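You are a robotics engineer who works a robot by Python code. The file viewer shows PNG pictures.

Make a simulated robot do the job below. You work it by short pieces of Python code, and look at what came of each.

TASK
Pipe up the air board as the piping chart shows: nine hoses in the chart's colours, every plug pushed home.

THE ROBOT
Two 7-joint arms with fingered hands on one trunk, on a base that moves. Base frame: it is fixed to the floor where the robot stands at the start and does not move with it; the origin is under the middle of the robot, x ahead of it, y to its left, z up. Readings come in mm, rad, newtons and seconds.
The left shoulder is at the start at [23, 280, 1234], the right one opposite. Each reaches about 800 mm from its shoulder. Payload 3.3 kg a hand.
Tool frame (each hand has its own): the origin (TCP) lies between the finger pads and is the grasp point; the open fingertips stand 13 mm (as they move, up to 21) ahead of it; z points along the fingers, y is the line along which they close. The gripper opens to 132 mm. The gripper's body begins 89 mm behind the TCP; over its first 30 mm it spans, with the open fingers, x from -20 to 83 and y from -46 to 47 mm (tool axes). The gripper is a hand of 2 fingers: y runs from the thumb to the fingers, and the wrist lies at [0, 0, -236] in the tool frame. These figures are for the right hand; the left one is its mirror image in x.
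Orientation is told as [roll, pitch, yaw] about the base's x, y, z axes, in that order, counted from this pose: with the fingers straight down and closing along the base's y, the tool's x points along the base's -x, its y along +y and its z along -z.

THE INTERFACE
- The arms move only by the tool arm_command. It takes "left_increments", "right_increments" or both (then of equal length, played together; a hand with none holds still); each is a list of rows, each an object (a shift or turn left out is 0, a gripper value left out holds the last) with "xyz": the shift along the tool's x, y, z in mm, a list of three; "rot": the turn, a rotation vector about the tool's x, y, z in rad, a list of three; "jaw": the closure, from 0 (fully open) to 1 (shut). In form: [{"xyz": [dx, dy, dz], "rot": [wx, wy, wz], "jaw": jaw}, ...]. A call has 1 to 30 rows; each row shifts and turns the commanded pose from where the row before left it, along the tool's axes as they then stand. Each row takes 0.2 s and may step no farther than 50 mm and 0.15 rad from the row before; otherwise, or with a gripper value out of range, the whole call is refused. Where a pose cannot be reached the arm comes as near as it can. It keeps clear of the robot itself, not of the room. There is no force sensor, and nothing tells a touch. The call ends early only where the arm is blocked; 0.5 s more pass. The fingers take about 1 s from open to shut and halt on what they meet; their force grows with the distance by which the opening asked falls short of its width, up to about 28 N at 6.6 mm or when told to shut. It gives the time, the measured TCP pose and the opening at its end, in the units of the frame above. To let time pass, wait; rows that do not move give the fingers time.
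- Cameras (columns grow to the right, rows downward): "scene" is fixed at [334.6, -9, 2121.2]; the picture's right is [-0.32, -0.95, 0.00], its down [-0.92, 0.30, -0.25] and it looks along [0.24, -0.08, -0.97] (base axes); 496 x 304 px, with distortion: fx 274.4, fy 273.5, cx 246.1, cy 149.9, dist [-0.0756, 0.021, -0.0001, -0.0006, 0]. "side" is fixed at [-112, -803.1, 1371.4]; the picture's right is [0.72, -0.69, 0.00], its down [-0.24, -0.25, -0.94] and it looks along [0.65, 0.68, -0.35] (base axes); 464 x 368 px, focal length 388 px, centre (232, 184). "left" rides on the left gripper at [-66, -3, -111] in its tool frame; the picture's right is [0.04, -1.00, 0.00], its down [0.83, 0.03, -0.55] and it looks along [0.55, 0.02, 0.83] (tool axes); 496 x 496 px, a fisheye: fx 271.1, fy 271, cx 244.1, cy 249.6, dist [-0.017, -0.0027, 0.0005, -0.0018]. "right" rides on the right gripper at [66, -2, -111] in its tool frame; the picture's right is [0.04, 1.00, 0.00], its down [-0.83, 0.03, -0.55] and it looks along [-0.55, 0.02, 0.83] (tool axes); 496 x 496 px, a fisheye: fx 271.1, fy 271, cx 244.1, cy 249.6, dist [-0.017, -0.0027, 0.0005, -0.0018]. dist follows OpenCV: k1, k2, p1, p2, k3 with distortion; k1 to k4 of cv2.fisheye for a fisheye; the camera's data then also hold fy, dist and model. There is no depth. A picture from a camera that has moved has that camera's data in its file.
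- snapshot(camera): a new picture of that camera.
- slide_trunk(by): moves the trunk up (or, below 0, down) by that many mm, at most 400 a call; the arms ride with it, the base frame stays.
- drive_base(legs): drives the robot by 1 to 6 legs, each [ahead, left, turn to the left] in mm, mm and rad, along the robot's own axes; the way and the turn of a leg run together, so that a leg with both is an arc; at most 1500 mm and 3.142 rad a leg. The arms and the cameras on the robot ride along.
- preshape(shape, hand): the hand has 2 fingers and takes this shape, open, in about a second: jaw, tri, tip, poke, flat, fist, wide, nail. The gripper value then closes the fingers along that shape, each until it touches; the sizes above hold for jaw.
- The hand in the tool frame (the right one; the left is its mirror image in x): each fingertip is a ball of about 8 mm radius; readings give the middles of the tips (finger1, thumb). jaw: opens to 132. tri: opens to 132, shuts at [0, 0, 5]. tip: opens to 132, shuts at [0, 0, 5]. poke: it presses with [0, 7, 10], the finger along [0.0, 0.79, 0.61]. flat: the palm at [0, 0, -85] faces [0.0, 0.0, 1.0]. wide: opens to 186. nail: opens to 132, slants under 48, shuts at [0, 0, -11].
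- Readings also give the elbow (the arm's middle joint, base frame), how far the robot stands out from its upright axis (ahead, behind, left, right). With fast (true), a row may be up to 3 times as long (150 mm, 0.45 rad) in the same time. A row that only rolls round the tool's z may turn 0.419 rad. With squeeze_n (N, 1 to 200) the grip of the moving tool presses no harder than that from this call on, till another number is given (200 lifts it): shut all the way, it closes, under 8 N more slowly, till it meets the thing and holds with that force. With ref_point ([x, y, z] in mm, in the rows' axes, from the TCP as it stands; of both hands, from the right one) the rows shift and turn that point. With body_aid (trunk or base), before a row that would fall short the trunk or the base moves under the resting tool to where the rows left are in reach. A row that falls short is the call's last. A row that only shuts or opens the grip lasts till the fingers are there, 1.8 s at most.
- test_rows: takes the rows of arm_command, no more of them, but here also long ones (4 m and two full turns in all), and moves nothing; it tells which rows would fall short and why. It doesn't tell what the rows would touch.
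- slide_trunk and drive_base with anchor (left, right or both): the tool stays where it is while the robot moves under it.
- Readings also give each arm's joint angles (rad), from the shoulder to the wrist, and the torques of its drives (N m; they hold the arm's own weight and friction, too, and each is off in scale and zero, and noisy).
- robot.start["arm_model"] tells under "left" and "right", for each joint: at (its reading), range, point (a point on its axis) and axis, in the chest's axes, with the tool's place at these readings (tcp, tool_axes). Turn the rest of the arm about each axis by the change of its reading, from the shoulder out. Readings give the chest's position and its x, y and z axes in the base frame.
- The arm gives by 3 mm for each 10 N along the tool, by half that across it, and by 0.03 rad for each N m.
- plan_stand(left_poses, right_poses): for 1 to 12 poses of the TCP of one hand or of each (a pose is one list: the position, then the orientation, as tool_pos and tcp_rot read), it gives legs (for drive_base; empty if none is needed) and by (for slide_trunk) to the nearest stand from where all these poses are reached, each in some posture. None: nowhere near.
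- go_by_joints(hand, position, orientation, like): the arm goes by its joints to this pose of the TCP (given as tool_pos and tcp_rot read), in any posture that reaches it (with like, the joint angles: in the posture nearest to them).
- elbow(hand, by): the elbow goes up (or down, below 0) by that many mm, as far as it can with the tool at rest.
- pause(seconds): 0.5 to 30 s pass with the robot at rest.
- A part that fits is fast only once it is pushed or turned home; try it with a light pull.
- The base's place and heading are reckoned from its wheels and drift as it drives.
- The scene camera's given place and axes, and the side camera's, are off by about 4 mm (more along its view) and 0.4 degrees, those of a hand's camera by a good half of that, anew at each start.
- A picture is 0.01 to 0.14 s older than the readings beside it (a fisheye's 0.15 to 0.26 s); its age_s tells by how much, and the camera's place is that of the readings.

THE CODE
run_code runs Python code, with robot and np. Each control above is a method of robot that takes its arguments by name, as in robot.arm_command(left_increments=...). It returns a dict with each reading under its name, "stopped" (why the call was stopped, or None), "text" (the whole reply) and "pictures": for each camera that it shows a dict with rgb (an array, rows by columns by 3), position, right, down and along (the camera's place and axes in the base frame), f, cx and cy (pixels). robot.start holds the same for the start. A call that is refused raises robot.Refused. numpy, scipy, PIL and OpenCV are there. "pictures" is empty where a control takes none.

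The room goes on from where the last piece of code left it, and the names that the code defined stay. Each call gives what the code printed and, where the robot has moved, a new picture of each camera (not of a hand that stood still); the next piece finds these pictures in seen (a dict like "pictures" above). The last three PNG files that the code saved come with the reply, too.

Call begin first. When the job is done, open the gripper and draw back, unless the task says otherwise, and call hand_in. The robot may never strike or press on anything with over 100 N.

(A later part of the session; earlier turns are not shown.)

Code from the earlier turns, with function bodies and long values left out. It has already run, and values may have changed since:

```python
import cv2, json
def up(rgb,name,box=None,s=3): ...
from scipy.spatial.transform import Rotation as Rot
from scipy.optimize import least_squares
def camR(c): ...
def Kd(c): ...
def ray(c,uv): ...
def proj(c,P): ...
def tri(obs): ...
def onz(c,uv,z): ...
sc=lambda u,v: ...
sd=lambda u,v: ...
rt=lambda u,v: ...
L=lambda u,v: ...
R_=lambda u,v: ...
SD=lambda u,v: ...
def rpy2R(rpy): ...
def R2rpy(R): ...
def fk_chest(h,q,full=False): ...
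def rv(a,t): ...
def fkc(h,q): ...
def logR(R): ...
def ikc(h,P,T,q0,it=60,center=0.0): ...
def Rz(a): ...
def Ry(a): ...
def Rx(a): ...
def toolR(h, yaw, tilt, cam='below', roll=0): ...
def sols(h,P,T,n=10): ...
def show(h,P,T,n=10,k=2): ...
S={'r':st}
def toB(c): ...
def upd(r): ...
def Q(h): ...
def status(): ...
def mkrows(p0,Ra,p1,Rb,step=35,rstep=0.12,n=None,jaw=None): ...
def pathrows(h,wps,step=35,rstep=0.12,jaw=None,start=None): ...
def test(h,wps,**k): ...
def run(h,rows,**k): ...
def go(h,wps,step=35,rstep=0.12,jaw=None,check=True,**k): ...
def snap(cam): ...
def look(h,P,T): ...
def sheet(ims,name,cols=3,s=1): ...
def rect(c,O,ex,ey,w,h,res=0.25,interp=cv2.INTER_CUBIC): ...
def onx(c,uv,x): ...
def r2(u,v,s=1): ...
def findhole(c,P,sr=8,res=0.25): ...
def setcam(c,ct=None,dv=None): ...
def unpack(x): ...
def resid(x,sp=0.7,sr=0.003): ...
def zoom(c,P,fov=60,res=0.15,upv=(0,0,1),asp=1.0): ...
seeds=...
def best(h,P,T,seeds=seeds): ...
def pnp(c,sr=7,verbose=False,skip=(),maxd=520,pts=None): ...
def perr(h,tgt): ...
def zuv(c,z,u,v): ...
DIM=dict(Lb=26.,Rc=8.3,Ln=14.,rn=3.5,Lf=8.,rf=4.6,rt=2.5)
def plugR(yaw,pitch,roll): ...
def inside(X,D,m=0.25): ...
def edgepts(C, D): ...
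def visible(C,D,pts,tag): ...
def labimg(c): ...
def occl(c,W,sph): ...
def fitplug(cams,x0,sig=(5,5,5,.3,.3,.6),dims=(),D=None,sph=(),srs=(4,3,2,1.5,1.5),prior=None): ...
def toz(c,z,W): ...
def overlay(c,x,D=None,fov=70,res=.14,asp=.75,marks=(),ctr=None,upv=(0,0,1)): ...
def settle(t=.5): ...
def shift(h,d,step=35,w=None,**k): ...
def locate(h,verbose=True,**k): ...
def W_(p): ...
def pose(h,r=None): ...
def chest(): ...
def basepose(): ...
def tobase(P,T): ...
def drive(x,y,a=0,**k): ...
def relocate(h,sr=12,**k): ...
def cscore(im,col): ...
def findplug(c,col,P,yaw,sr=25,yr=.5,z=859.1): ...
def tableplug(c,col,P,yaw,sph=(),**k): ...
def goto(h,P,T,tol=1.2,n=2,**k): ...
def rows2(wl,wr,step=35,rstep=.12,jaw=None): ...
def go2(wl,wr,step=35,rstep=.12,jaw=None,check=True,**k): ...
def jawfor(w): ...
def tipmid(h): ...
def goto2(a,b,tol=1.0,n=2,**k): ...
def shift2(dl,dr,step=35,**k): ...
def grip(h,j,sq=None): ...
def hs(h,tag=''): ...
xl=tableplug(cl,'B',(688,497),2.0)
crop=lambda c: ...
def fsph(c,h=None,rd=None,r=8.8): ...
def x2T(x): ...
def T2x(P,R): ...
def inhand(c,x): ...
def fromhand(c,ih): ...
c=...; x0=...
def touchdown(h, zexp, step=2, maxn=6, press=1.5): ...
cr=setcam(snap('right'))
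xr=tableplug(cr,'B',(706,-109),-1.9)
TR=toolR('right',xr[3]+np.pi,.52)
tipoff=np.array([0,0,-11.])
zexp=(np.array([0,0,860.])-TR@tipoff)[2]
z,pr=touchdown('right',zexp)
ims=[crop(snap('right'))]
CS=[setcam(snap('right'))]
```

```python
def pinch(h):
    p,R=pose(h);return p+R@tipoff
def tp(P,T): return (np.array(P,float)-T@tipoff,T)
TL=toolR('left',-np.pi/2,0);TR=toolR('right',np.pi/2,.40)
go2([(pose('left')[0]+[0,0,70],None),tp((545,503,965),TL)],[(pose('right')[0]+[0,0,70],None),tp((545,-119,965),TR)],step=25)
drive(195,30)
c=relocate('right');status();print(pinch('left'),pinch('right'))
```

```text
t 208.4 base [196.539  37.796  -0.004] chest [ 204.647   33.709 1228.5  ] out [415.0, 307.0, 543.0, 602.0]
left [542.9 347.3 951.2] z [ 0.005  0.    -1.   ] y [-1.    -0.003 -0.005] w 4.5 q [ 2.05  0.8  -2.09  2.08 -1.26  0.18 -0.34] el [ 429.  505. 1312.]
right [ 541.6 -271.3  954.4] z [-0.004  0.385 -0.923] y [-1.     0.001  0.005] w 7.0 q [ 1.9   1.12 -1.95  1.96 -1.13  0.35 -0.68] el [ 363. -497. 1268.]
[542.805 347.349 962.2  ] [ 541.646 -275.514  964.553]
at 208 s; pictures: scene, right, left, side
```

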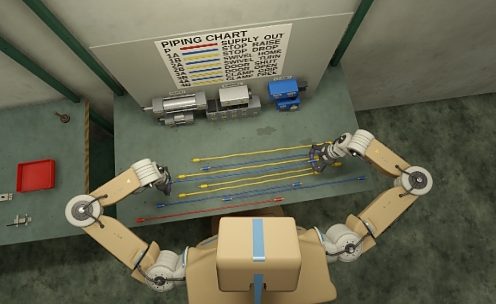

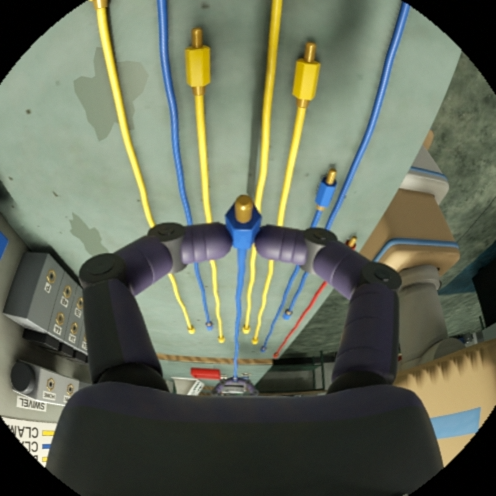

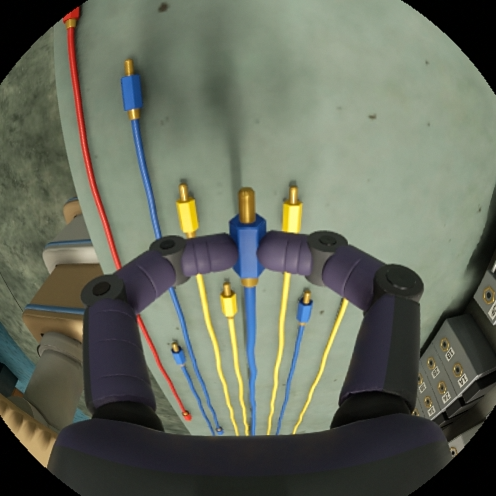

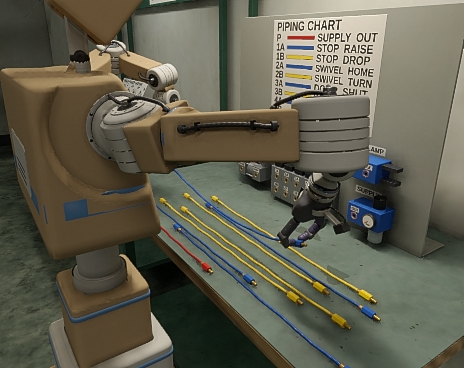

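```python
goto2(tp((545,356,885),TL),tp((549,-272,885),TR),step=20)
go2([tp((545,357,862.5),TL)],[tp((549,-272,865),TR)],step=6,check=False);settle();print(pinch('left'),pinch('right'))
r=upd(robot.arm_command(left_increments=[{'jaw':.83}],right_increments=[{'jaw':.83}]));settle()
shift2([0,0,20],[0,0,20],7);shift2([0,0,80],[0,0,80],30);settle()
cl=setcam(snap('left'));cr=setcam(snap('right'))
xl=tableplug(cl,'B',(545,357),1.57);xr=tableplug(cr,'B',(549,-272),-1.57)
```

```text
[546.518 355.813 863.4  ] [ 550.779 -273.244  865.849]
plug B [548.85 356.82 859.01   1.56   0.01   0.21] score 0.87 n 77 rms 0.24
plug B [ 549.94 -278.78  859.06   -1.53    0.06   -0.16] score 0.80 n 73 rms 0.22
at 220 s; pictures: scene, right, left, side
```

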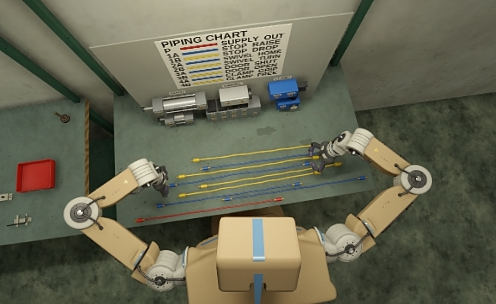

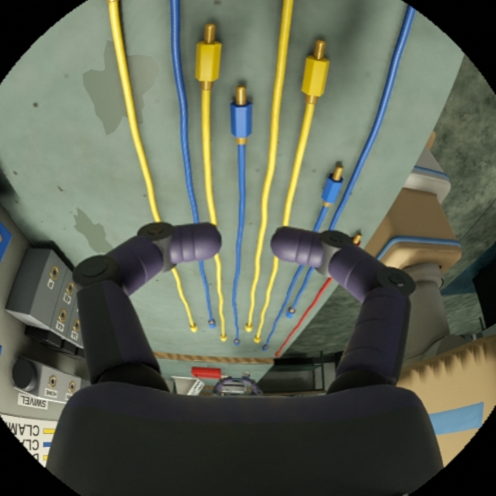

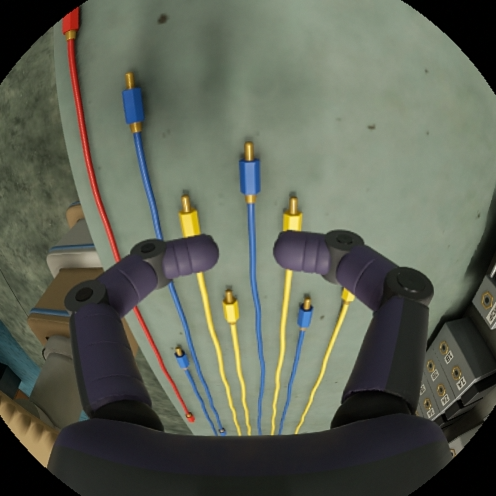

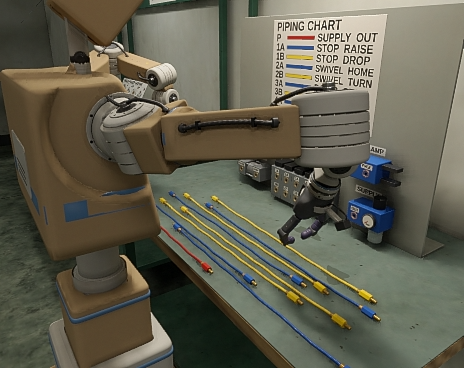

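```python
TILT=0.55
def torel(P,T,base,cz):
    Rb=Rz(base[2])@Ry(-0.019);o=np.array([base[0],base[1],cz])+Rz(base[2])@np.array([6.,0,0])
    return Rb.T@(np.array(P,float)-o),Rb.T@T
sdn=[np.array(x) for x in [[.72,.1,-.85,.66,-.75,-1.45,1.3],[.33,.26,-.75,1.31,-.36,-1.76,.98],[.75,.11,-.08,1.28,-.91,-1.41,-.61]]]
for cz in (1360,1400,1440,1470):
    row=[]
    for xr_ in (330,360,390,420,450):
        P,T=tp((xr_,-316,859),toolR('right',-np.pi/2,TILT))
        m,q=best('right',*torel(P,T,(0,0,0),cz),seeds=sdn[:2]);m2,q2=best('right',*torel(P+[0,0,60],T,(0,0,0),cz),seeds=sdn[:2])
        row.append('%5.2f/%5.2f'%(m,m2))
    print(cz,row)
for cz in (1200,1260,1320):
  for z in (891,1047):
    row=[]
    for y in (-50,-150,-250,-350,-450,-550):
        P,T=tp((610,y,z),toolR('right',0,TILT))
        row.append('%5.2f/%5.2f'%(best('right',*torel(P,T,(0,0,0),cz),seeds=sdn[2:])[0],best('right',*torel(P,T,(0,0,0),cz),seeds=seeds[:1])[0]))
    print(cz,z,row)
print(S['r']['trunk travel left (down, up)'])
```

```text
1360 [' 0.16/-1.00', ' 0.20/-1.00', ' 0.26/ 0.04', ' 0.39/ 0.10', ' 0.51/ 0.19']
1400 [' 0.30/ 0.09', ' 0.38/ 0.13', ' 0.50/ 0.18', ' 0.53/ 0.26', ' 0.41/ 0.45']
1440 [' 0.54/ 0.23', ' 0.60/ 0.27', ' 0.53/ 0.37', ' 0.26/ 0.52', '-1.00/ 0.49']
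1470 [' 0.61/ 0.36', ' 0.53/ 0.45', ' 0.17/ 0.57', '-1.00/ 0.52', '-1.00/ 0.17']
1200 891 [' 0.22/ 0.04', ' 0.43/ 0.48', ' 0.55/ 0.54', ' 0.56/ 0.61', ' 0.60/ 0.66', ' 0.41/ 0.27']
1200 1047 [' 0.13/ 0.05', ' 0.22/ 0.35', ' 0.18/ 0.37', ' 0.19/ 0.38', ' 0.31/ 0.39', ' 0.47/ 0.09']
1260 891 [' 0.17/-1.00', ' 0.46/ 0.48', ' 0.63/ 0.66', ' 0.70/ 0.73', ' 0.68/ 0.71', '-1.00/-1.00']
1260 1047 [' 0.17/ 0.09', ' 0.29/ 0.38', ' 0.32/ 0.42', ' 0.34/ 0.45', ' 0.47/ 0.48', ' 0.50/ 0.30']
1320 891 ['-1.00/-1.00', ' 0.42/ 0.37', ' 0.62/ 0.69', ' 0.74/ 0.74', ' 0.39/ 0.37', '-1.00/-1.00']
1320 1047 [' 0.21/ 0.08', ' 0.38/ 0.43', ' 0.47/ 0.49', ' 0.54/ 0.54', ' 0.53/ 0.59', ' 0.45/ 0.35']
[-510.0, 251.0]
at 220 s; pictures: none, as the robot has not moved
```

```python
def trunk(cz,**k):
    d=cz-chest()[0][2]
    if abs(d)>8: return upd(robot.slide_trunk(by=float(d),**k))
def byjoints(h,P,T,like):
    pos,ori=tobase(P,T);return upd(robot.go_by_joints(hand=h,position=pos,orientation=ori,like=[float(v) for v in like]))
trunk(1430);drive(25,207)
status()
for h,sg in(('left',1),('right',-1)):
    P,T=tp((430,207+sg*330,1010),toolR(h,sg*.9,TILT));cp,cR=chest()
    m,q=best(h,cR.T@(P-cp),cR.T@T,seeds=sdn);print(h,m,q)
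    r=byjoints(h,P,T,q)
settle();status()
```

```text
t 225.4 base [ 22.571 203.654  -0.007] chest [  26.493  205.038 1428.1  ] out [425.0, 296.0, 550.0, 595.0]
left [ 370.1  526.  1154.4] z [ 0.002  0.002 -1.   ] y [-1.     0.004 -0.002] w 22.9 q [ 1.84  0.87 -1.81  2.02 -1.47  0.14 -0.43] el [ 247.  687. 1476.]
right [ 375.1  -97.6 1158.9] z [ 0.     0.386 -0.923] y [-1.    -0.002 -0.001] w 22.8 q [ 1.47  1.1  -1.35  1.89 -1.42  0.27 -0.75] el [ 200. -323. 1419.]
left 0.26864256442222323 [ 0.243  0.395 -0.436  1.809 -0.459 -1.738  0.187]
right 0.26778738816094405 [ 0.254  0.393 -0.463  1.801 -0.452 -1.739  0.199]
t 232.2 base [ 22.703 203.474  -0.007] chest [  25.572  205.083 1430.1  ] out [457.0, 296.0, 453.0, 447.0]
left [ 432.8  542.  1001.4] z [ 0.323  0.413 -0.851] y [ 0.783 -0.623 -0.005] w 22.9 q [ 0.24  0.4  -0.44  1.82 -0.44 -1.74  0.18] el [ 134.  586. 1172.]
right [ 433.5 -127.   999.8] z [ 0.323 -0.408 -0.854] y [ 0.784  0.621 -0.001] w 22.9 q [ 0.25  0.38 -0.44  1.81 -0.48 -1.75  0.21] el [ 134. -174. 1173.]
at 232 s; pictures: scene, right, left, side
```

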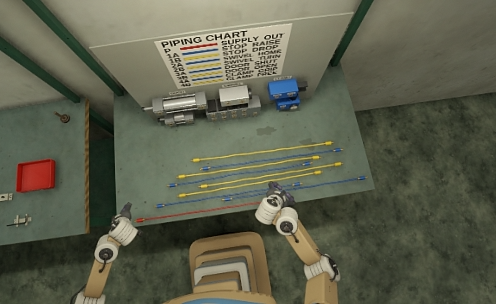

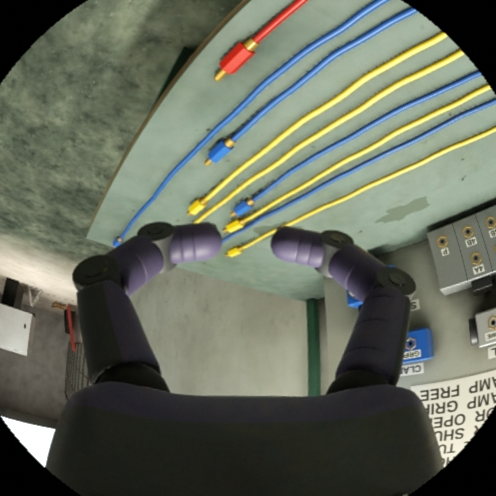

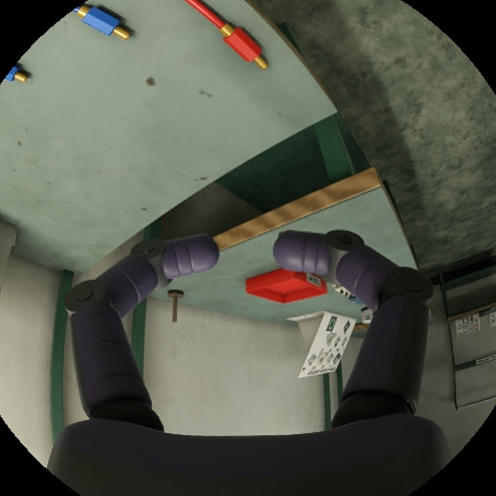

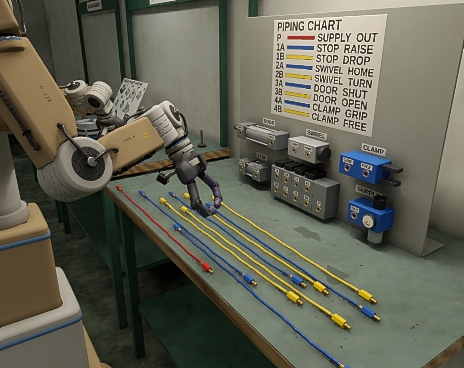

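```python
def topview(c,x,w=170,res=.34,z=856):
    # x (board) up, y left
    im=rect(c,(x[0],x[1],z),(0,-1,0),(-1,0,0),w,w,res).copy();N=(im.shape[0]-1)/2
    a=np.array([np.cos(x[3]),np.sin(x[3])]);b=np.array([-a[1],a[0]])
    px=lambda d:(int(N-d[1]/res),int(N-d[0]/res))
    for s in(1,-1):
        cv2.polylines(im,[np.array([px(a*u+b*v*s) for u,v in[(-8,14),(8,14),(8,46),(-8,46)]])],True,(255,0,255),1)
    cv2.arrowedLine(im,px(-a*13),px(a*27),(255,255,255),1,tipLength=.1)
    return im
XP={}
def hover(col,pl,pr,z=905,yl=np.pi/2,yr=-np.pi/2,back=15,move=True,w=170):
    spec={'left':(pl,yl),'right':(pr,yr)};tg={}
    for h,(p,y) in spec.items():
        tg[h]=None if p is None else tp((p[0]-back*np.cos(y),p[1]-back*np.sin(y),z),toolR(h,y,TILT))
    if move: go2([tg['left']],[tg['right']],step=30)
    settle();ims=[]
    for h,(p,y) in spec.items():
        if p is None: continue
        c=setcam(snap(h));XP[h]=tableplug(c,col,p,y,sph=fsph(c));ims.append(topview(c,XP[h],w,w/500))
    sheet(ims,'p.png',2)
hover('R',(409,523),(410,-109));status()
```

```text
plug R [410.55 515.37 858.59   1.56  -0.03   0.16] score 0.94 n 69 rms 0.35
plug R [ 411.74 -114.51  858.82   -1.57   -0.02   -0.16] score 0.91 n 70 rms 0.37
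t 234.3 base [ 22.72  203.376  -0.007] chest [  27.282  205.173 1430.6  ] out [460.0, 296.0, 396.0, 390.0]
left [411.4 514.  895.5] z [ 0.002  0.518 -0.856] y [ 1.    -0.001  0.002] w 22.9 q [ 0.44  0.21 -0.74  1.15 -0.14 -1.68  0.71] el [ 186.  526. 1179.]
right [411.2 -99.2 897.3] z [-0.    -0.524 -0.851] y [ 1.    -0.002  0.001] w 22.9 q [ 0.46  0.18 -0.75  1.13 -0.16 -1.69  0.75] el [ 190. -109. 1180.]
at 234 s; pictures: scene, right, left, side, p.png
```

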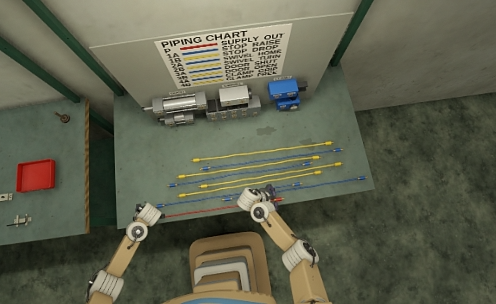

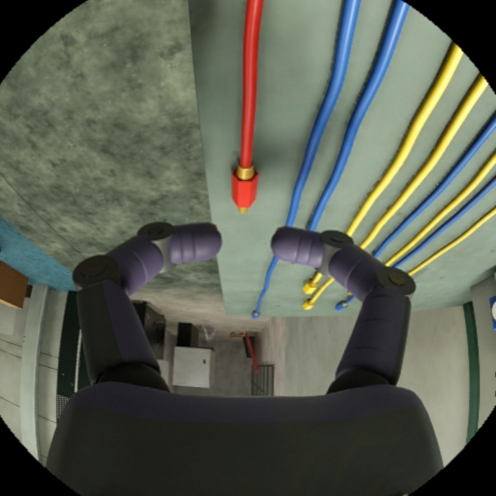

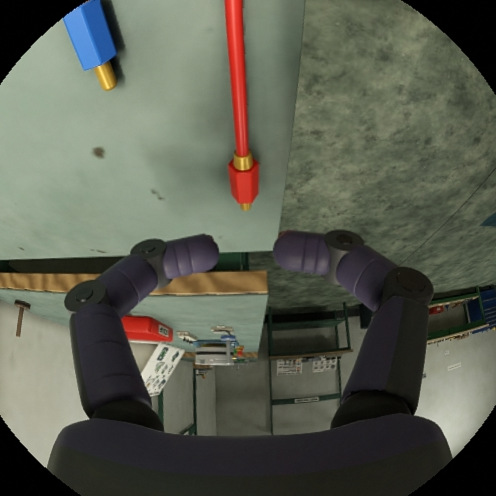

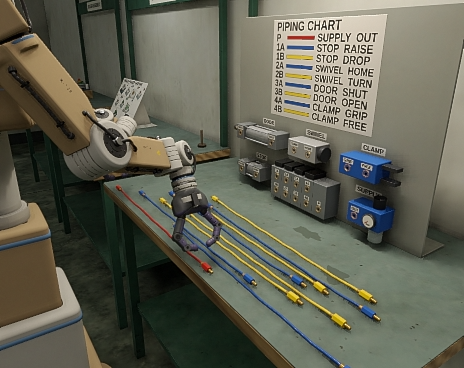

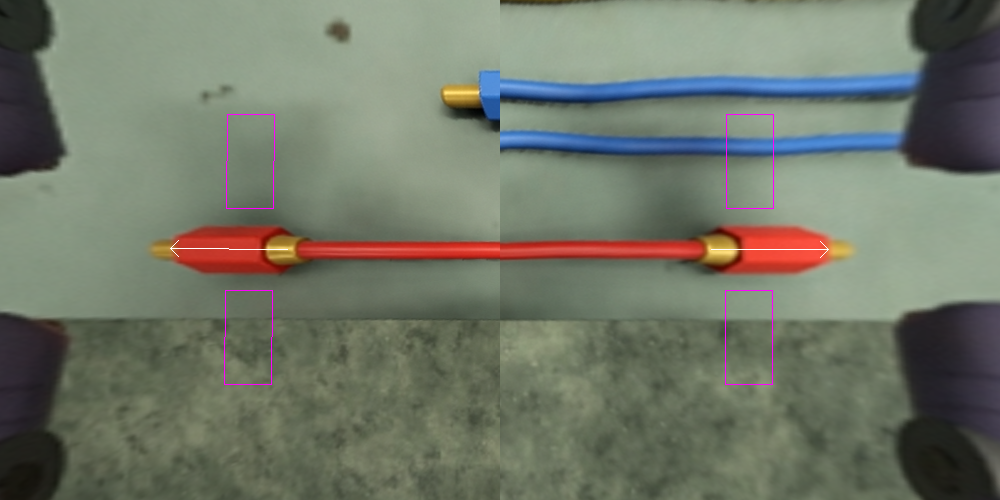

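```python
def both(d,**k): return upd(robot.arm_command(**{h+'_increments':v for h,v in d.items()},**k))
def land(col,hands=('left','right'),back=2.0,zp=857.0,jaw=.83):
    T={h:toolR(h,XP[h][3],TILT) for h in hands}
    def tg(h,z):
        if h not in hands: return None
        x=XP[h];return tp((x[0]-back*np.cos(x[3]),x[1]-back*np.sin(x[3]),z),T[h])
    goto2(tg('left',880),tg('right',880),step=15,jaw=jaw,n=1)
    for h in hands:
        c=setcam(snap(h));x,inf=fitplug([c],XP[h],sig=(3,3,.15,.1,.02,.1),srs=(3,2,1.5),sph=fsph(c))
        print(h,'refit',(x-XP[h])[:4].round(2),inf['n'],round(inf['rms'],2))
        if inf['n']>30 and np.linalg.norm((x-XP[h])[:2])<5: XP[h]=np.r_[x[:3],XP[h][3:]]
    go2([tg('left',866)],[tg('right',866)],step=7,check=False);settle()
    go2([tg('left',zp)],[tg('right',zp)],step=3,check=False);settle()
    ims=[]
    for h in hands:
        print(h,'pinch',pinch(h).round(1),'err',(pinch(h)-(tg(h,859.1)[0]+T[h]@tipoff)).round(1));ims.append(crop(snap(h)))
    return ims
ims=land('R');sheet(ims,'p.png',2,2.5)
```

```text
left refit [-1.8   0.49 -0.52  0.02] 56 0.42
right refit [-0.47 -0.17 -0.55 -0.  ] 63 0.37
left pinch [409.  513.5 859.7] err [ 0.3 -0.4  0.6]
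right pinch [ 413.3 -113.5  858.6] err [ 2.  -0.8 -0.5]
at 241 s; pictures: scene, right, left, side, p.png
```

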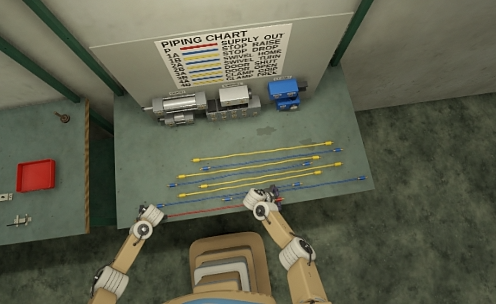

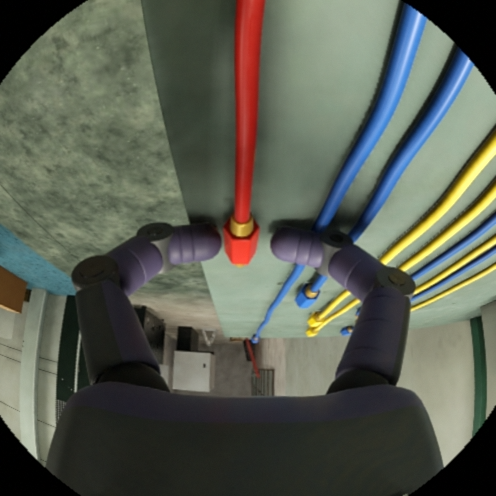

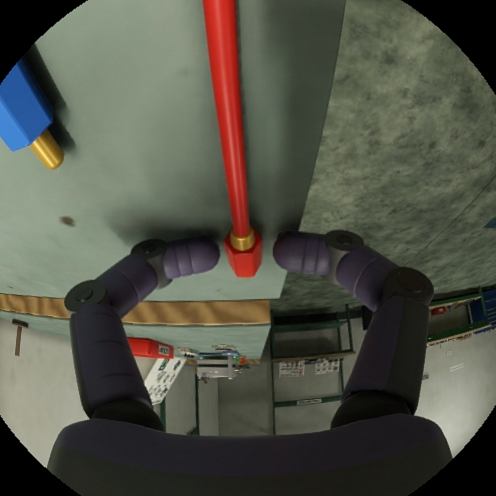

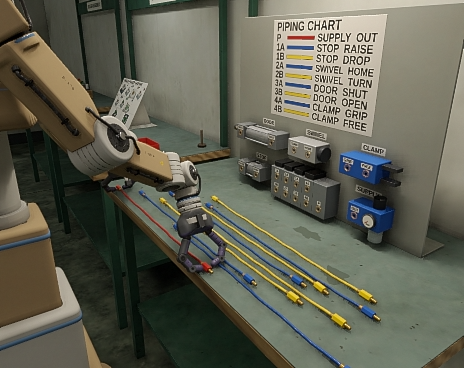

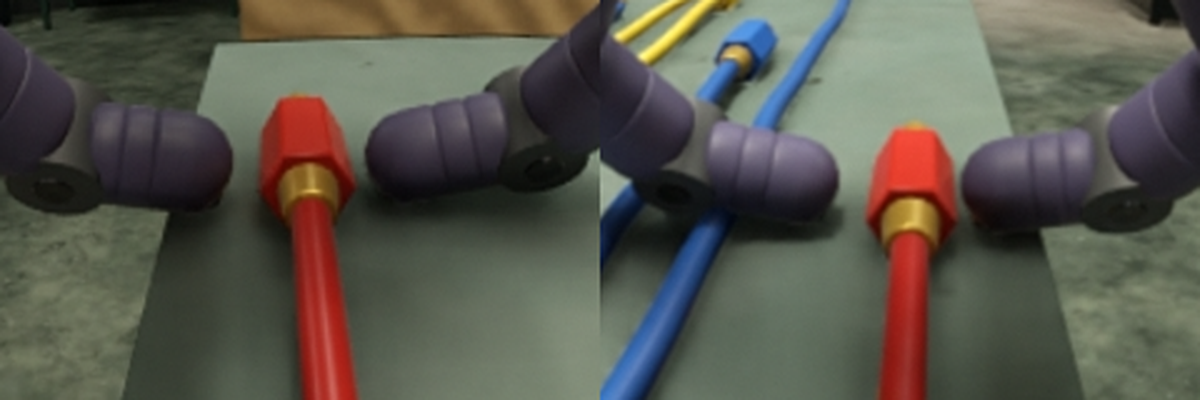

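```python
def take(hands=('left','right')):
    for h in hands: hs(h,'landed')
    both({h:[{'jaw':1.0}] for h in hands},squeeze_n=5);settle()
    for h in hands: hs(h,'shut')
    sh=lambda z,s:shift2([0,0,z] if 'left' in hands else None,[0,0,z] if 'right' in hands else None,s)
    sh(7,7);both({h:[{'jaw':1.0}] for h in hands},squeeze_n=200);sh(20,10);settle()
    for h in hands: hs(h,'lifted')
    return [crop(snap(h)) for h in hands]
ims=take();sheet(ims,'p.png',2,2.5)
```

```text
landed [409.1 519.2 850.3] w 23.8 tips [[-0.5, 18.3, -11.5], [-1.1, -20.4, -10.6]] d 38.7
landed [ 413.3 -119.2  849.2] w 23.1 tips [[0.1, 18.9, -10.9], [0.0, -20.6, -11.4]] d 39.5
shut [410.6 518.1 849. ] w 13.3 tips [[-0.6, 12.9, -12.0], [0.2, -15.2, -11.6]] d 28.1
shut [ 413.6 -119.5  848.6] w 13.5 tips [[0.0, 13.3, -11.5], [0.2, -15.0, -11.9]] d 28.3
lifted [410. 518. 877.] w 9.1 tips [[0.3, 13.1, -10.4], [0.0, -13.8, -12.1]] d 26.9
lifted [ 411.5 -118.1  874.6] w 9.5 tips [[0.3, 12.0, -11.2], [-0.1, -14.4, -11.0]] d 26.4
at 245 s; pictures: scene, right, left, side, p.png
```

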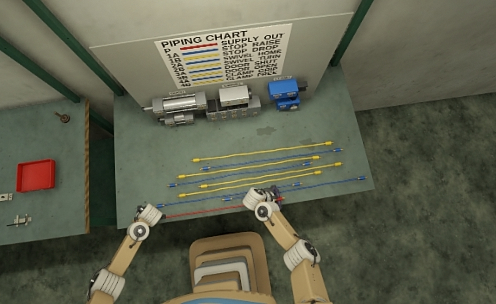

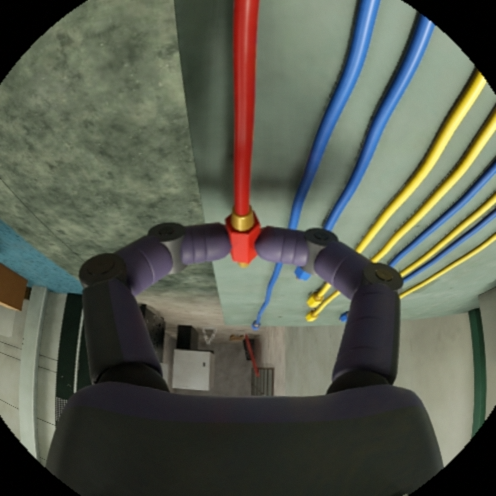

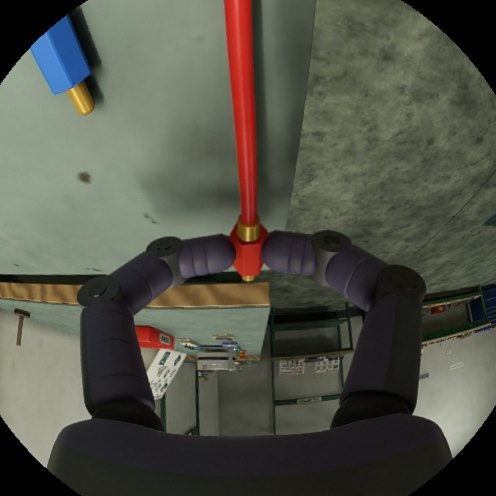

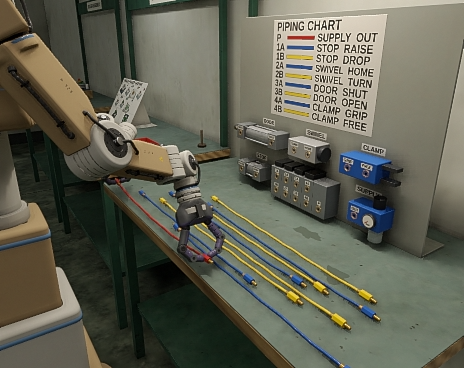

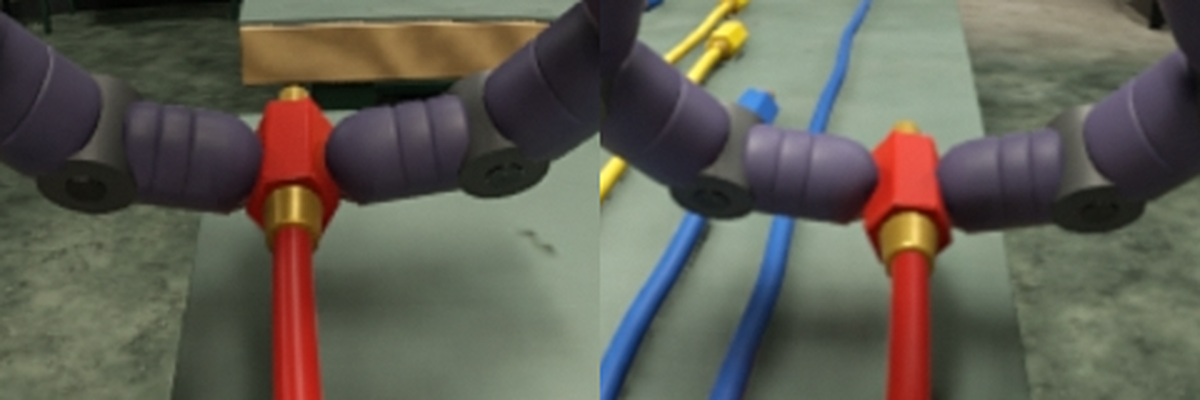

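```python
def gather(xs=(0,10,40,70),zs=(925,975,1010,1030),dy=0):
    pl,pr=pinch('left'),pinch('right');m=(pl+pr)/2;b=basepose();wl=[];wr=[]
    for i,(th,sep) in enumerate([(.25,610),(.65,555),(1.1,475),(1.57,380)]):
        yc=m[1]+(b[1]+dy-m[1])*(i+1)/4
        wl.append(tp((m[0]+xs[i],yc+sep/2,zs[i]),toolR('left',1.57-th,TILT)));wr.append(tp((m[0]+xs[i],yc-sep/2,zs[i]),toolR('right',-1.57+th,TILT)))
    return go2(wl,wr,step=30,rstep=.1)
gather();status()
trunk(1300,anchor='both');status()
drive(195,0);settle();status()
```

```text
t 248.4 base [ 22.703 203.474  -0.007] chest [  26.992  203.906 1429.   ] out [471.0, 296.0, 397.0, 397.0]
left [ 485.   393.5 1020.1] z [ 0.526 -0.001 -0.85 ] y [-0.009 -1.    -0.005] w 7.3 q [ 0.32  0.22 -0.4   1.78 -0.82 -1.43 -0.32] el [ 159.  537. 1166.]
right [ 486.1   12.8 1018.5] z [ 0.524 -0.    -0.852] y [0.004 1.    0.003] w 7.1 q [ 0.33  0.22 -0.39  1.76 -0.85 -1.42 -0.29] el [ 159. -129. 1168.]
t 250.0 base [ 22.703 203.474  -0.007] chest [  27.355  203.562 1365.9  ] out [472.0, 296.0, 338.0, 338.0]
left [ 485.6  393.3 1021.6] z [ 0.525  0.    -0.851] y [-0.006 -1.    -0.004] w 6.3 q [ 0.29 -0.13 -0.01  1.92 -0.99 -1.72 -0.62] el [ 154.  447. 1099.]
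right [ 487.    13.3 1020.2] z [ 0.523 -0.003 -0.853] y [ 0.003  1.    -0.002] w 6.3 q [ 0.3  -0.13 -0.    1.91 -1.   -1.72 -0.61] el [ 154.  -37. 1097.]
t 252.8 base [190.836  13.683  -0.004] chest [ 195.846   11.094 1364.4  ] out [472.0, 312.0, 338.0, 338.0]
left [ 652.3  199.8 1019.9] z [ 0.525  0.001 -0.851] y [-0.005 -1.    -0.004] w 6.3 q [ 0.29 -0.13 -0.01  1.92 -0.99 -1.72 -0.62] el [ 323.  254. 1099.]
right [ 656.3 -178.4 1020.2] z [ 0.523 -0.001 -0.853] y [ 0.001  1.    -0.001] w 6.3 q [ 0.3  -0.13 -0.    1.91 -1.   -1.72 -0.61] el [ 325. -233. 1097.]
at 253 s; pictures: scene, right, left, side
```

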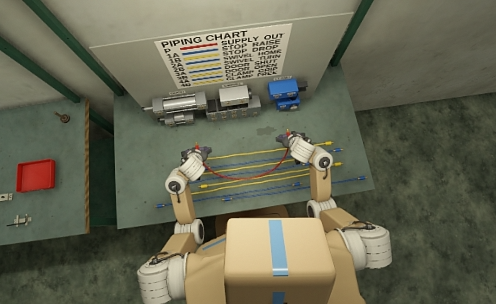

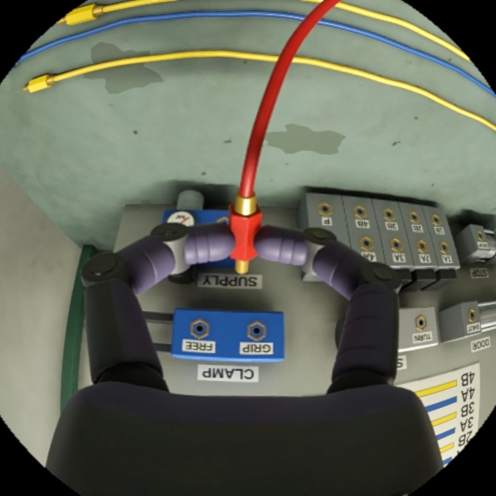

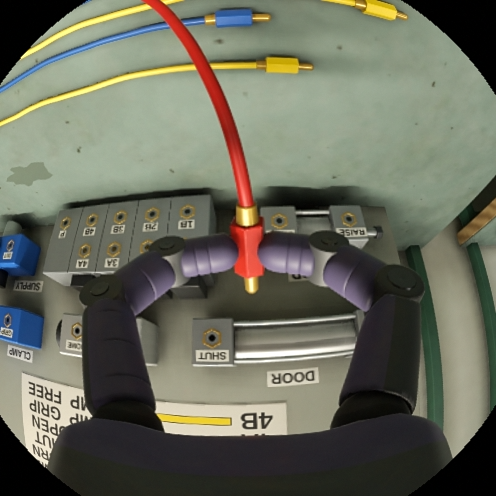

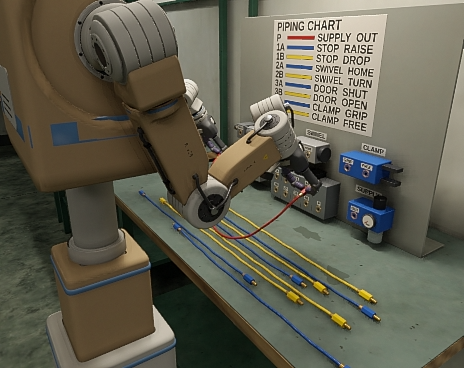

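```python
def feat(c,col):
    k='f'+col
    if k not in c:
        f=c['rgb'].astype(np.float32)+12;s=f.sum(2);r,g,b=f[...,0]/s,f[...,1]/s,f[...,2]/s
        warm=np.clip((np.minimum(r,g+.12)-b-.06)/.16,0,1)
        if col=='R': body=np.clip((r-g-.12)/.2,0,1);warm=np.clip((g-b-.05)/.09,0,1)*np.clip((r-b-.05)/.1,0,1)
        elif col=='B': body=np.clip((b-r-.08)/.17,0,1)
        else: body=warm
        c[k]=np.dstack([body,warm,np.maximum(body,warm)]).astype(np.float32)
    return c[k]
def fitplug2(cams,col,x0,sig=(5,5,5,.3,.3,.3),sph=(),srs=(7,5,3,2,1.2,1.2),prior=None,xp=None,wts=None):
    D=DIM;x=np.array(x0,float);xp=x.copy() if xp is None else xp;sg=np.array(sig,float);wts=wts or [1]*len(cams)
    def geo(x,c):
        R=plugR(*x[3:6]);C=R.T@(c['position']-x[:3]);p,t,tag=edgepts(C,D);return x[:3]+p@R.T,t@R.T,C,p,tag,R
    for sr in srs:
        M=[]
        for ci,c in enumerate(cams):
            W,T,C,p,tag,R=geo(x,c);sp=sph[ci] if (len(sph) and isinstance(sph[0],list)) else sph
            ok=visible(C,D,p,tag)&occl(c,W,sp)
            uv=proj(c,W);t=proj(c,W+T*.3)-uv;t/=np.linalg.norm(t,axis=1)[:,None]+1e-9;n=np.c_[-t[:,1],t[:,0]]
            isb=np.array([g[0] in'LE' for g in tag]);H=D['Lb']/2
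            ctr=np.array([[0 if g[0] in'LE' else(H+D['Ln']/2 if g[0] in 'NT' else -H-D['Lf']/2),0,0] for g in tag])
            n*=np.sign(((uv-proj(c,x[:3]+ctr@R.T))*n).sum(1))[:,None]
            # what lies just outside each edge: part of the plug or background
            dist=np.linalg.norm(C);rd=ray(c,uv+n*1.2*150/dist)@R;X=C+rd[:,None,:]*(dist+np.linspace(-45,45,150))[None,:,None]
            onplug=inside(X,D,0).any(1)
            if col=='Y': ok&=~onplug|(sr<1.5)
            k=min(1,max(.45,140/dist));s=np.arange(-sr*k-1.25,sr*k+1.26,.125)
            def prof(im):
                pr=0
                for o in(-.6,0,.6):
                    Gd=(uv[:,None,:]+t[:,None,:]*o+n[:,None,:]*s[None,:,None]).astype(np.float32);pr=pr+cv2.remap(im,Gd[...,0],Gd[...,1],cv2.INTER_CUBIC)/3
                return pr
            F=prof(feat(c,col));F=np.where(isb[:,None],F[...,0],F[...,1])
            g=(F[:,:-16]-F[:,16:]);ss=s[8:-8]
            if sr<1.5:
                Lb_=prof(labimg(c));g2=np.linalg.norm(Lb_[:,14:-2]-Lb_[:,2:-14],axis=2)/35
                g=g2*(np.clip(g*3,0,1).max(1)[:,None] if col!='Y' else np.maximum(np.clip(g*3,0,1).max(1),onplug*.6)[:,None])
            j=(g*np.exp(-(ss/(sr*k*1.5))**2/2)).argmax(1);ar=np.arange(len(j))
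            for _ in range(4):
                jl=np.clip(j-1,0,len(ss)-1);jr=np.clip(j+1,0,len(ss)-1);j=np.where(g[ar,jr]>g[ar,j],jr,np.where(g[ar,jl]>g[ar,j],jl,j))
            gm=g[ar,j];ok&=(j>0)&(j<len(ss)-1)&(gm>.22)
            M.append((ok,uv+n*ss[j][:,None],n,np.clip(gm/.7,0,1)*wts[ci]))
        sc_=max(.3,sr*.2)
        def f(x):
            o=[(((proj(c,geo(x,c)[0])-m[1])*m[2]).sum(1)*m[3])[m[0]]/sc_ for c,m in zip(cams,M)]
            return np.concatenate(o+[(x-xp)/sg]+([prior(x)] if prior else []))
        s_=least_squares(f,x,loss='soft_l1',x_scale=[1,1,1,.05,.05,.1],max_nfev=10);x=s_.x
    ns=[int(m[0].sum()) for m in M];n=sum(ns);cov=np.linalg.inv(s_.jac.T@s_.jac)
    return x,dict(n=ns,rms=float(np.sqrt((s_.fun[:n]**2).mean())*.3),sd=np.sqrt(np.diag(cov)),good=int((np.abs(s_.fun[:n])<1.2).sum()),cov=cov)
def held(c,col,pitches=(0,.25,.5),verbose=True,zt=-9.,back=2.):
    p,R=c.get('tp2',c['tp']),c.get('tR2',c['tR']);h=c['h'];fw=R[:,0]*(-1 if h=='right' else 1)
    yaw=np.arctan2(*np.cross(R[:,1],[0,0,1])[1::-1]);
    if np.cos(yaw)*fw[0]+np.sin(yaw)*fw[1]<0: yaw+=np.pi
    yaw=(yaw+np.pi)%(2*np.pi)-np.pi;ym=tipmid(h)[1];res=[]
    roll0=np.arcsin(R[2,1]*np.sign(R[:2,1]@np.array([-np.sin(yaw),np.cos(yaw)])))
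    for pt in pitches:
        ax=plugR(yaw,pt,0)[:,0];x0=np.r_[p+R@np.array([0,ym,zt])+ax*back,yaw,pt,roll0]
        pri=lambda x:np.array([((R.T@(x[:3]-plugR(*x[3:6])[:,0]*back-p))[2]-zt)/.7])
        x,inf=fitplug2([c],col,x0,sig=(5,5,5,.2,.4,.25),sph=fsph(c),prior=pri);res.append((inf['good'],x,inf))
    res.sort(key=lambda a:-a[0]);g,x,inf=res[0]
    if verbose: print(h,'plug',x.round(2),'inhand',inhand(c,x)[0].round(1),'n',inf['n'],g,'rms %.2f'%inf['rms'],'sd',inf['sd'].round(2),'alt',[(a[0],round(a[1][4],2)) for a in res[1:]])
    return x
cr=relocate('right');cl=locate('left');cr=locate('right')
xr=held(cr,'R');xl=held(cl,'R')
sheet([overlay(cl,xl,fov=60,res=.1),overlay(cr,xr,fov=60,res=.1)],'p.png',2)
s_=snap('side');up(s_['rgb'],'s.png',(200,140,340,270),6)
```

```text
pnp ['TURN', 'GRIP', 'FREE', 'P', '4A', '4B', '3A'] dp [ 1.57 -0.43  0.03] dr [-1.3  0.1  0.2] rms 0.07
pnp ['SHUT', 'RAISE', 'DROP', '3A', '1B', '2B', '3B'] dp [0.12 2.12 0.26] dr [ 0.8 -4.1  3.9] rms 0.14
pnp ['TURN', 'GRIP', 'FREE', 'P', '4A', '4B', '3A'] dp [ 0.11 -0.09  0.07] dr [-1.1  0.5  0.5] rms 0.05
right plug [ 657.09 -178.48 1022.32   -0.01    0.45   -0.64] inhand [-0.3  0.6 -2.2] n [53] 41 rms 0.30 sd [0.7  0.05 0.39 0.   0.01 0.02] alt [(38, np.float64(0.43)), (29, np.float64(0.26))]
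left plug [ 654.08  203.84 1024.21    0.03    0.57    0.62] inhand [ 2.2 -2.2 -3.3] n [53] 37 rms 0.33 sd [0.78 0.05 0.38 0.   0.01 0.03] alt [(33, np.float64(0.47)), (33, np.float64(0.57))]
at 254 s; pictures: scene, side, p.png, s.png
```

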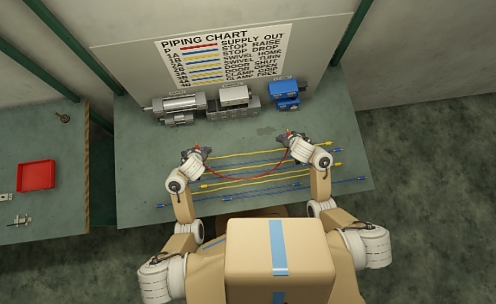

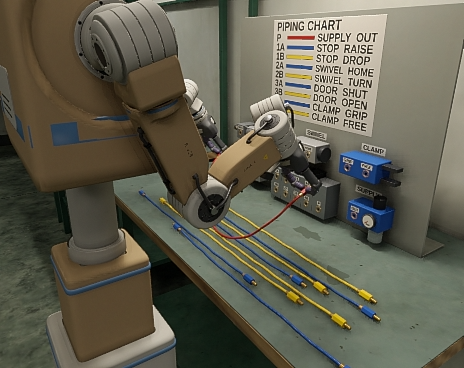

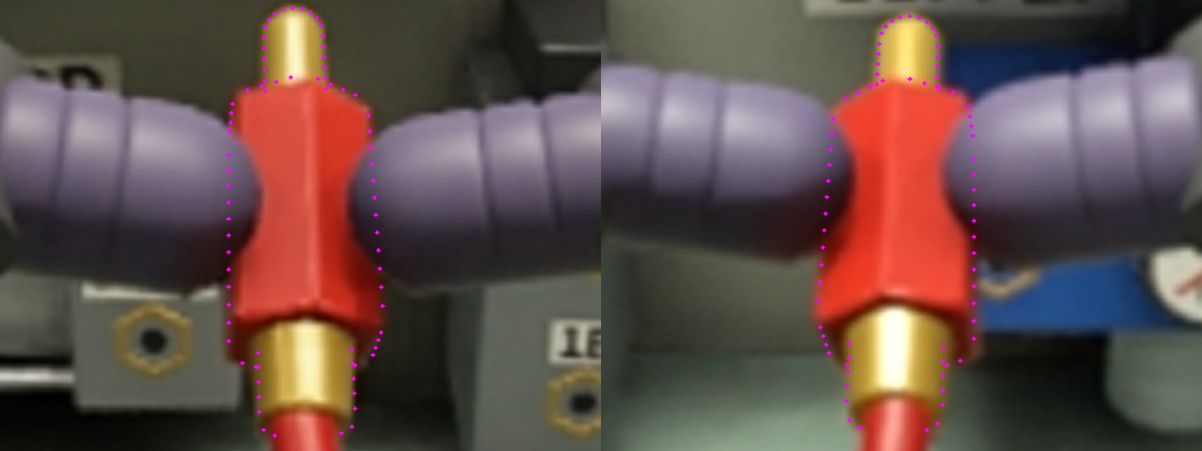

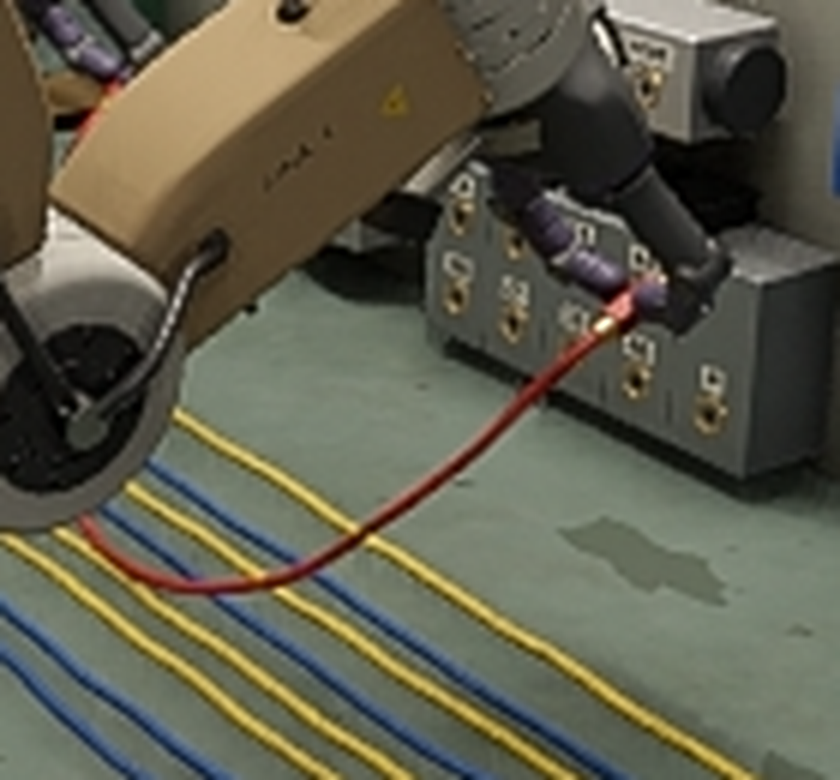

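```python
def both_held(tag,col='R',pitches=(.1,.35,.6)):
    settle();o=[]
    for h in('left','right'):
        c=setcam(snap(h));x=held(c,col,pitches,verbose=False);tl=np.arcsin(np.hypot(*c['tR'][:2,2]))
        print(tag,h,'tilt %.2f'%tl,'plug',x.round(2),'inhand',inhand(c,x)[0].round(1),'w',S['r'][h+'_gripper_width']);o.append(overlay(c,x,fov=50,res=.17,asp=1))
    return o
PLp,PRp=pinch('left'),pinch('right')
settle(8);ims=both_held('wait')
for t,z in((.3,1030),(.55,1030),(.55,930)):
    go2([tp((680,PLp[1]-20,z),toolR('left',0,t))],[tp((680,PRp[1],z),toolR('right',0,t))],step=20,rstep=.05)
    ims+=both_held('%.2f %d'%(t,z))
sheet(ims,'p.png',4)
```

```text
wait left tilt 0.55 plug [ 653.99  202.2  1023.7     0.03    0.59    0.57] inhand [ 2.1 -2.7 -3. ] w 6.7
wait right tilt 0.55 plug [ 656.68 -178.39 1022.37   -0.02    0.45   -0.63] inhand [-0.1  0.6 -2.5] w 6.3
0.30 1030 left tilt 0.30 plug [ 688.2   183.99 1022.8     0.03    0.42   -0.57] inhand [ 2.4 -2.5 -2.2] w 6.2
0.30 1030 right tilt 0.30 plug [ 682.45 -179.36 1020.91    0.01    0.22   -0.6 ] inhand [-0.6  0.5 -1.7] w 6.3
0.55 1030 left tilt 0.55 plug [ 684.73  181.38 1023.83    0.02    0.68   -0.47] inhand [ 2.1 -2.6 -2.6] w 6.4
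0.55 1030 right tilt 0.55 plug [ 685.63 -179.34 1021.17   -0.01    0.46   -0.61] inhand [-0.4  0.4 -2.3] w 6.4
0.55 930 left tilt 0.55 plug [688.4  179.18 922.48  -0.     0.68  -0.41] inhand [ 2.9 -1.6 -1.6] w 6.1
0.55 930 right tilt 0.55 plug [ 686.82 -177.49  923.53    0.01    0.46   -0.59] inhand [-1.1  0.4 -1.1] w 6.9
at 272 s; pictures: scene, right, left, side, p.png
```

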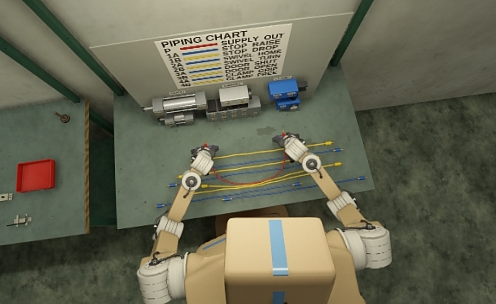

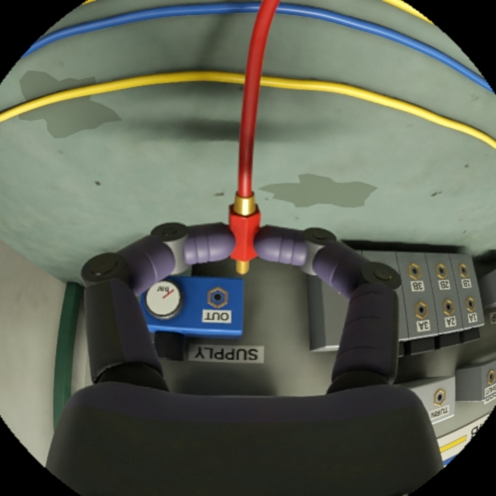

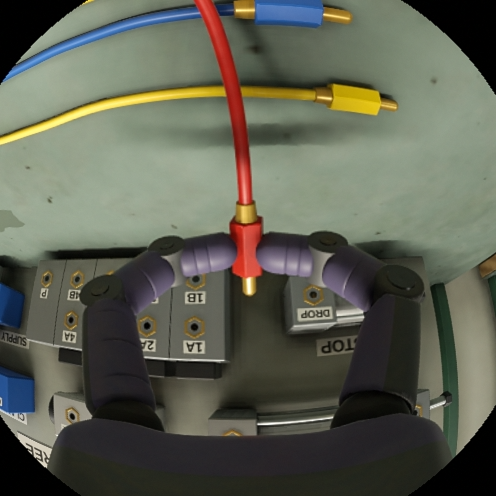

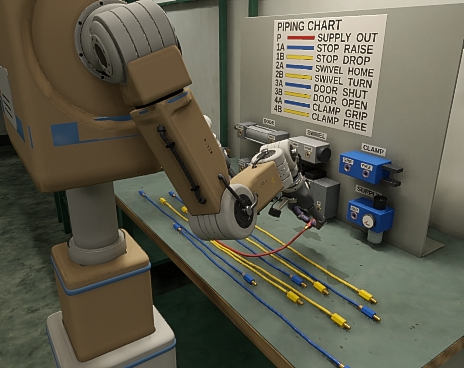

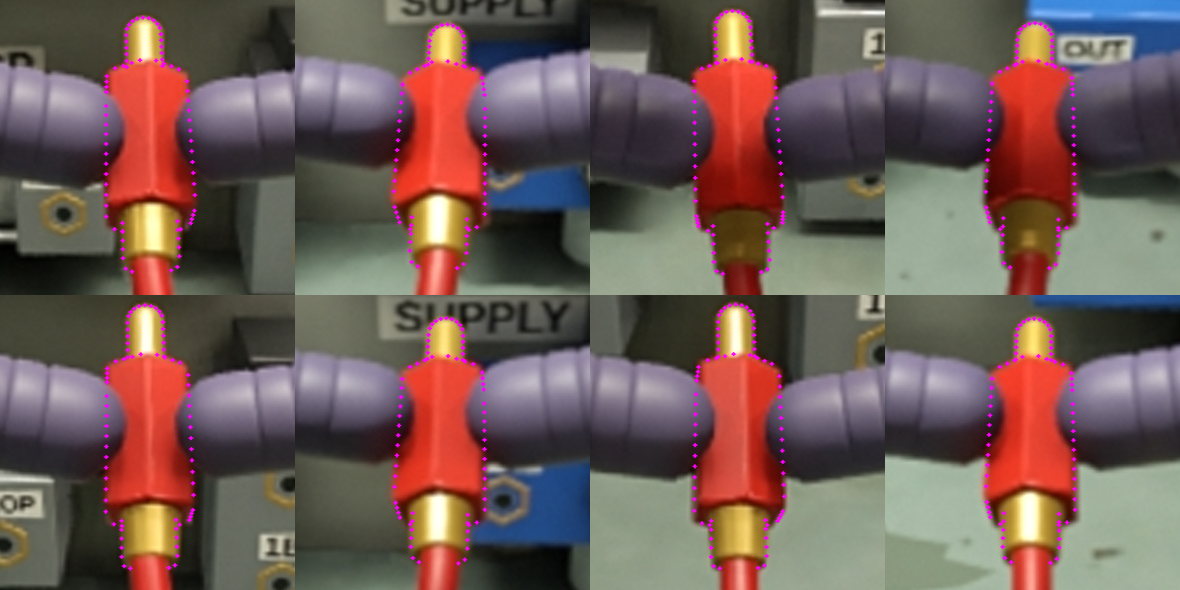

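```python
go2([tp((700,150,1000),toolR('left',0,.55)),tp((660,30,1020),toolR('left',-.5,.55))],[tp((700,-180,980),toolR('right',0,.55)),tp((750,-190,945),toolR('right',0,.55))],step=20,rstep=.06)
cl=locate('left');cr=locate('right')
xr=held(cr,'R',(.1,.35,.6))
def fsph2(c,ch):
    # finger spheres of hand ch['h'] as located by its own picture
    return fsph(ch)
x2,inf=fitplug2([cr,cl],'R',xr,sph=[fsph(cr),fsph(cr)+fsph(cl)]);print(x2,inf['n'],inf['good'],inf['sd'],inhand(cr,x2)[0])
tips=[cr['tp2']+cr['tR2']@np.array(f) for f in S['r']['right_fingertips']]
sheet([overlay(cr,x2,fov=70,res=.1),overlay(cl,x2,fov=70,res=.1,marks=tips)],'p.png',2)
```

```text
pnp ['SHUT', 'DROP', 'GRIP', '4B', 'HOME', '2A', '1B', '2B', '3B', '1A'] dp [-0.97 -1.48  0.71] dr [-0.7 -1.1  5.2] rms 0.11
pnp ['P', '4A', '4B', 'HOME', '3A'] dp [-2.01  0.31 -0.16] dr [1.2 1.  1.9] rms 0.06
right plug [ 751.43 -191.05  939.49    0.03    0.39   -0.67] inhand [ 1.2  0.2 -4.9] n [52] 40 rms 0.34 sd [0.68 0.04 0.36 0.   0.01 0.02] alt [(40, np.float64(0.4)), (37, np.float64(0.38))]
[ 751.378 -191.049  939.557    0.032    0.39    -0.648] [53, 24] 60 [0.215 0.039 0.1   0.002 0.006 0.022] [ 1.161  0.219 -4.975]
at 277 s; pictures: scene, right, left, side, p.png
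```

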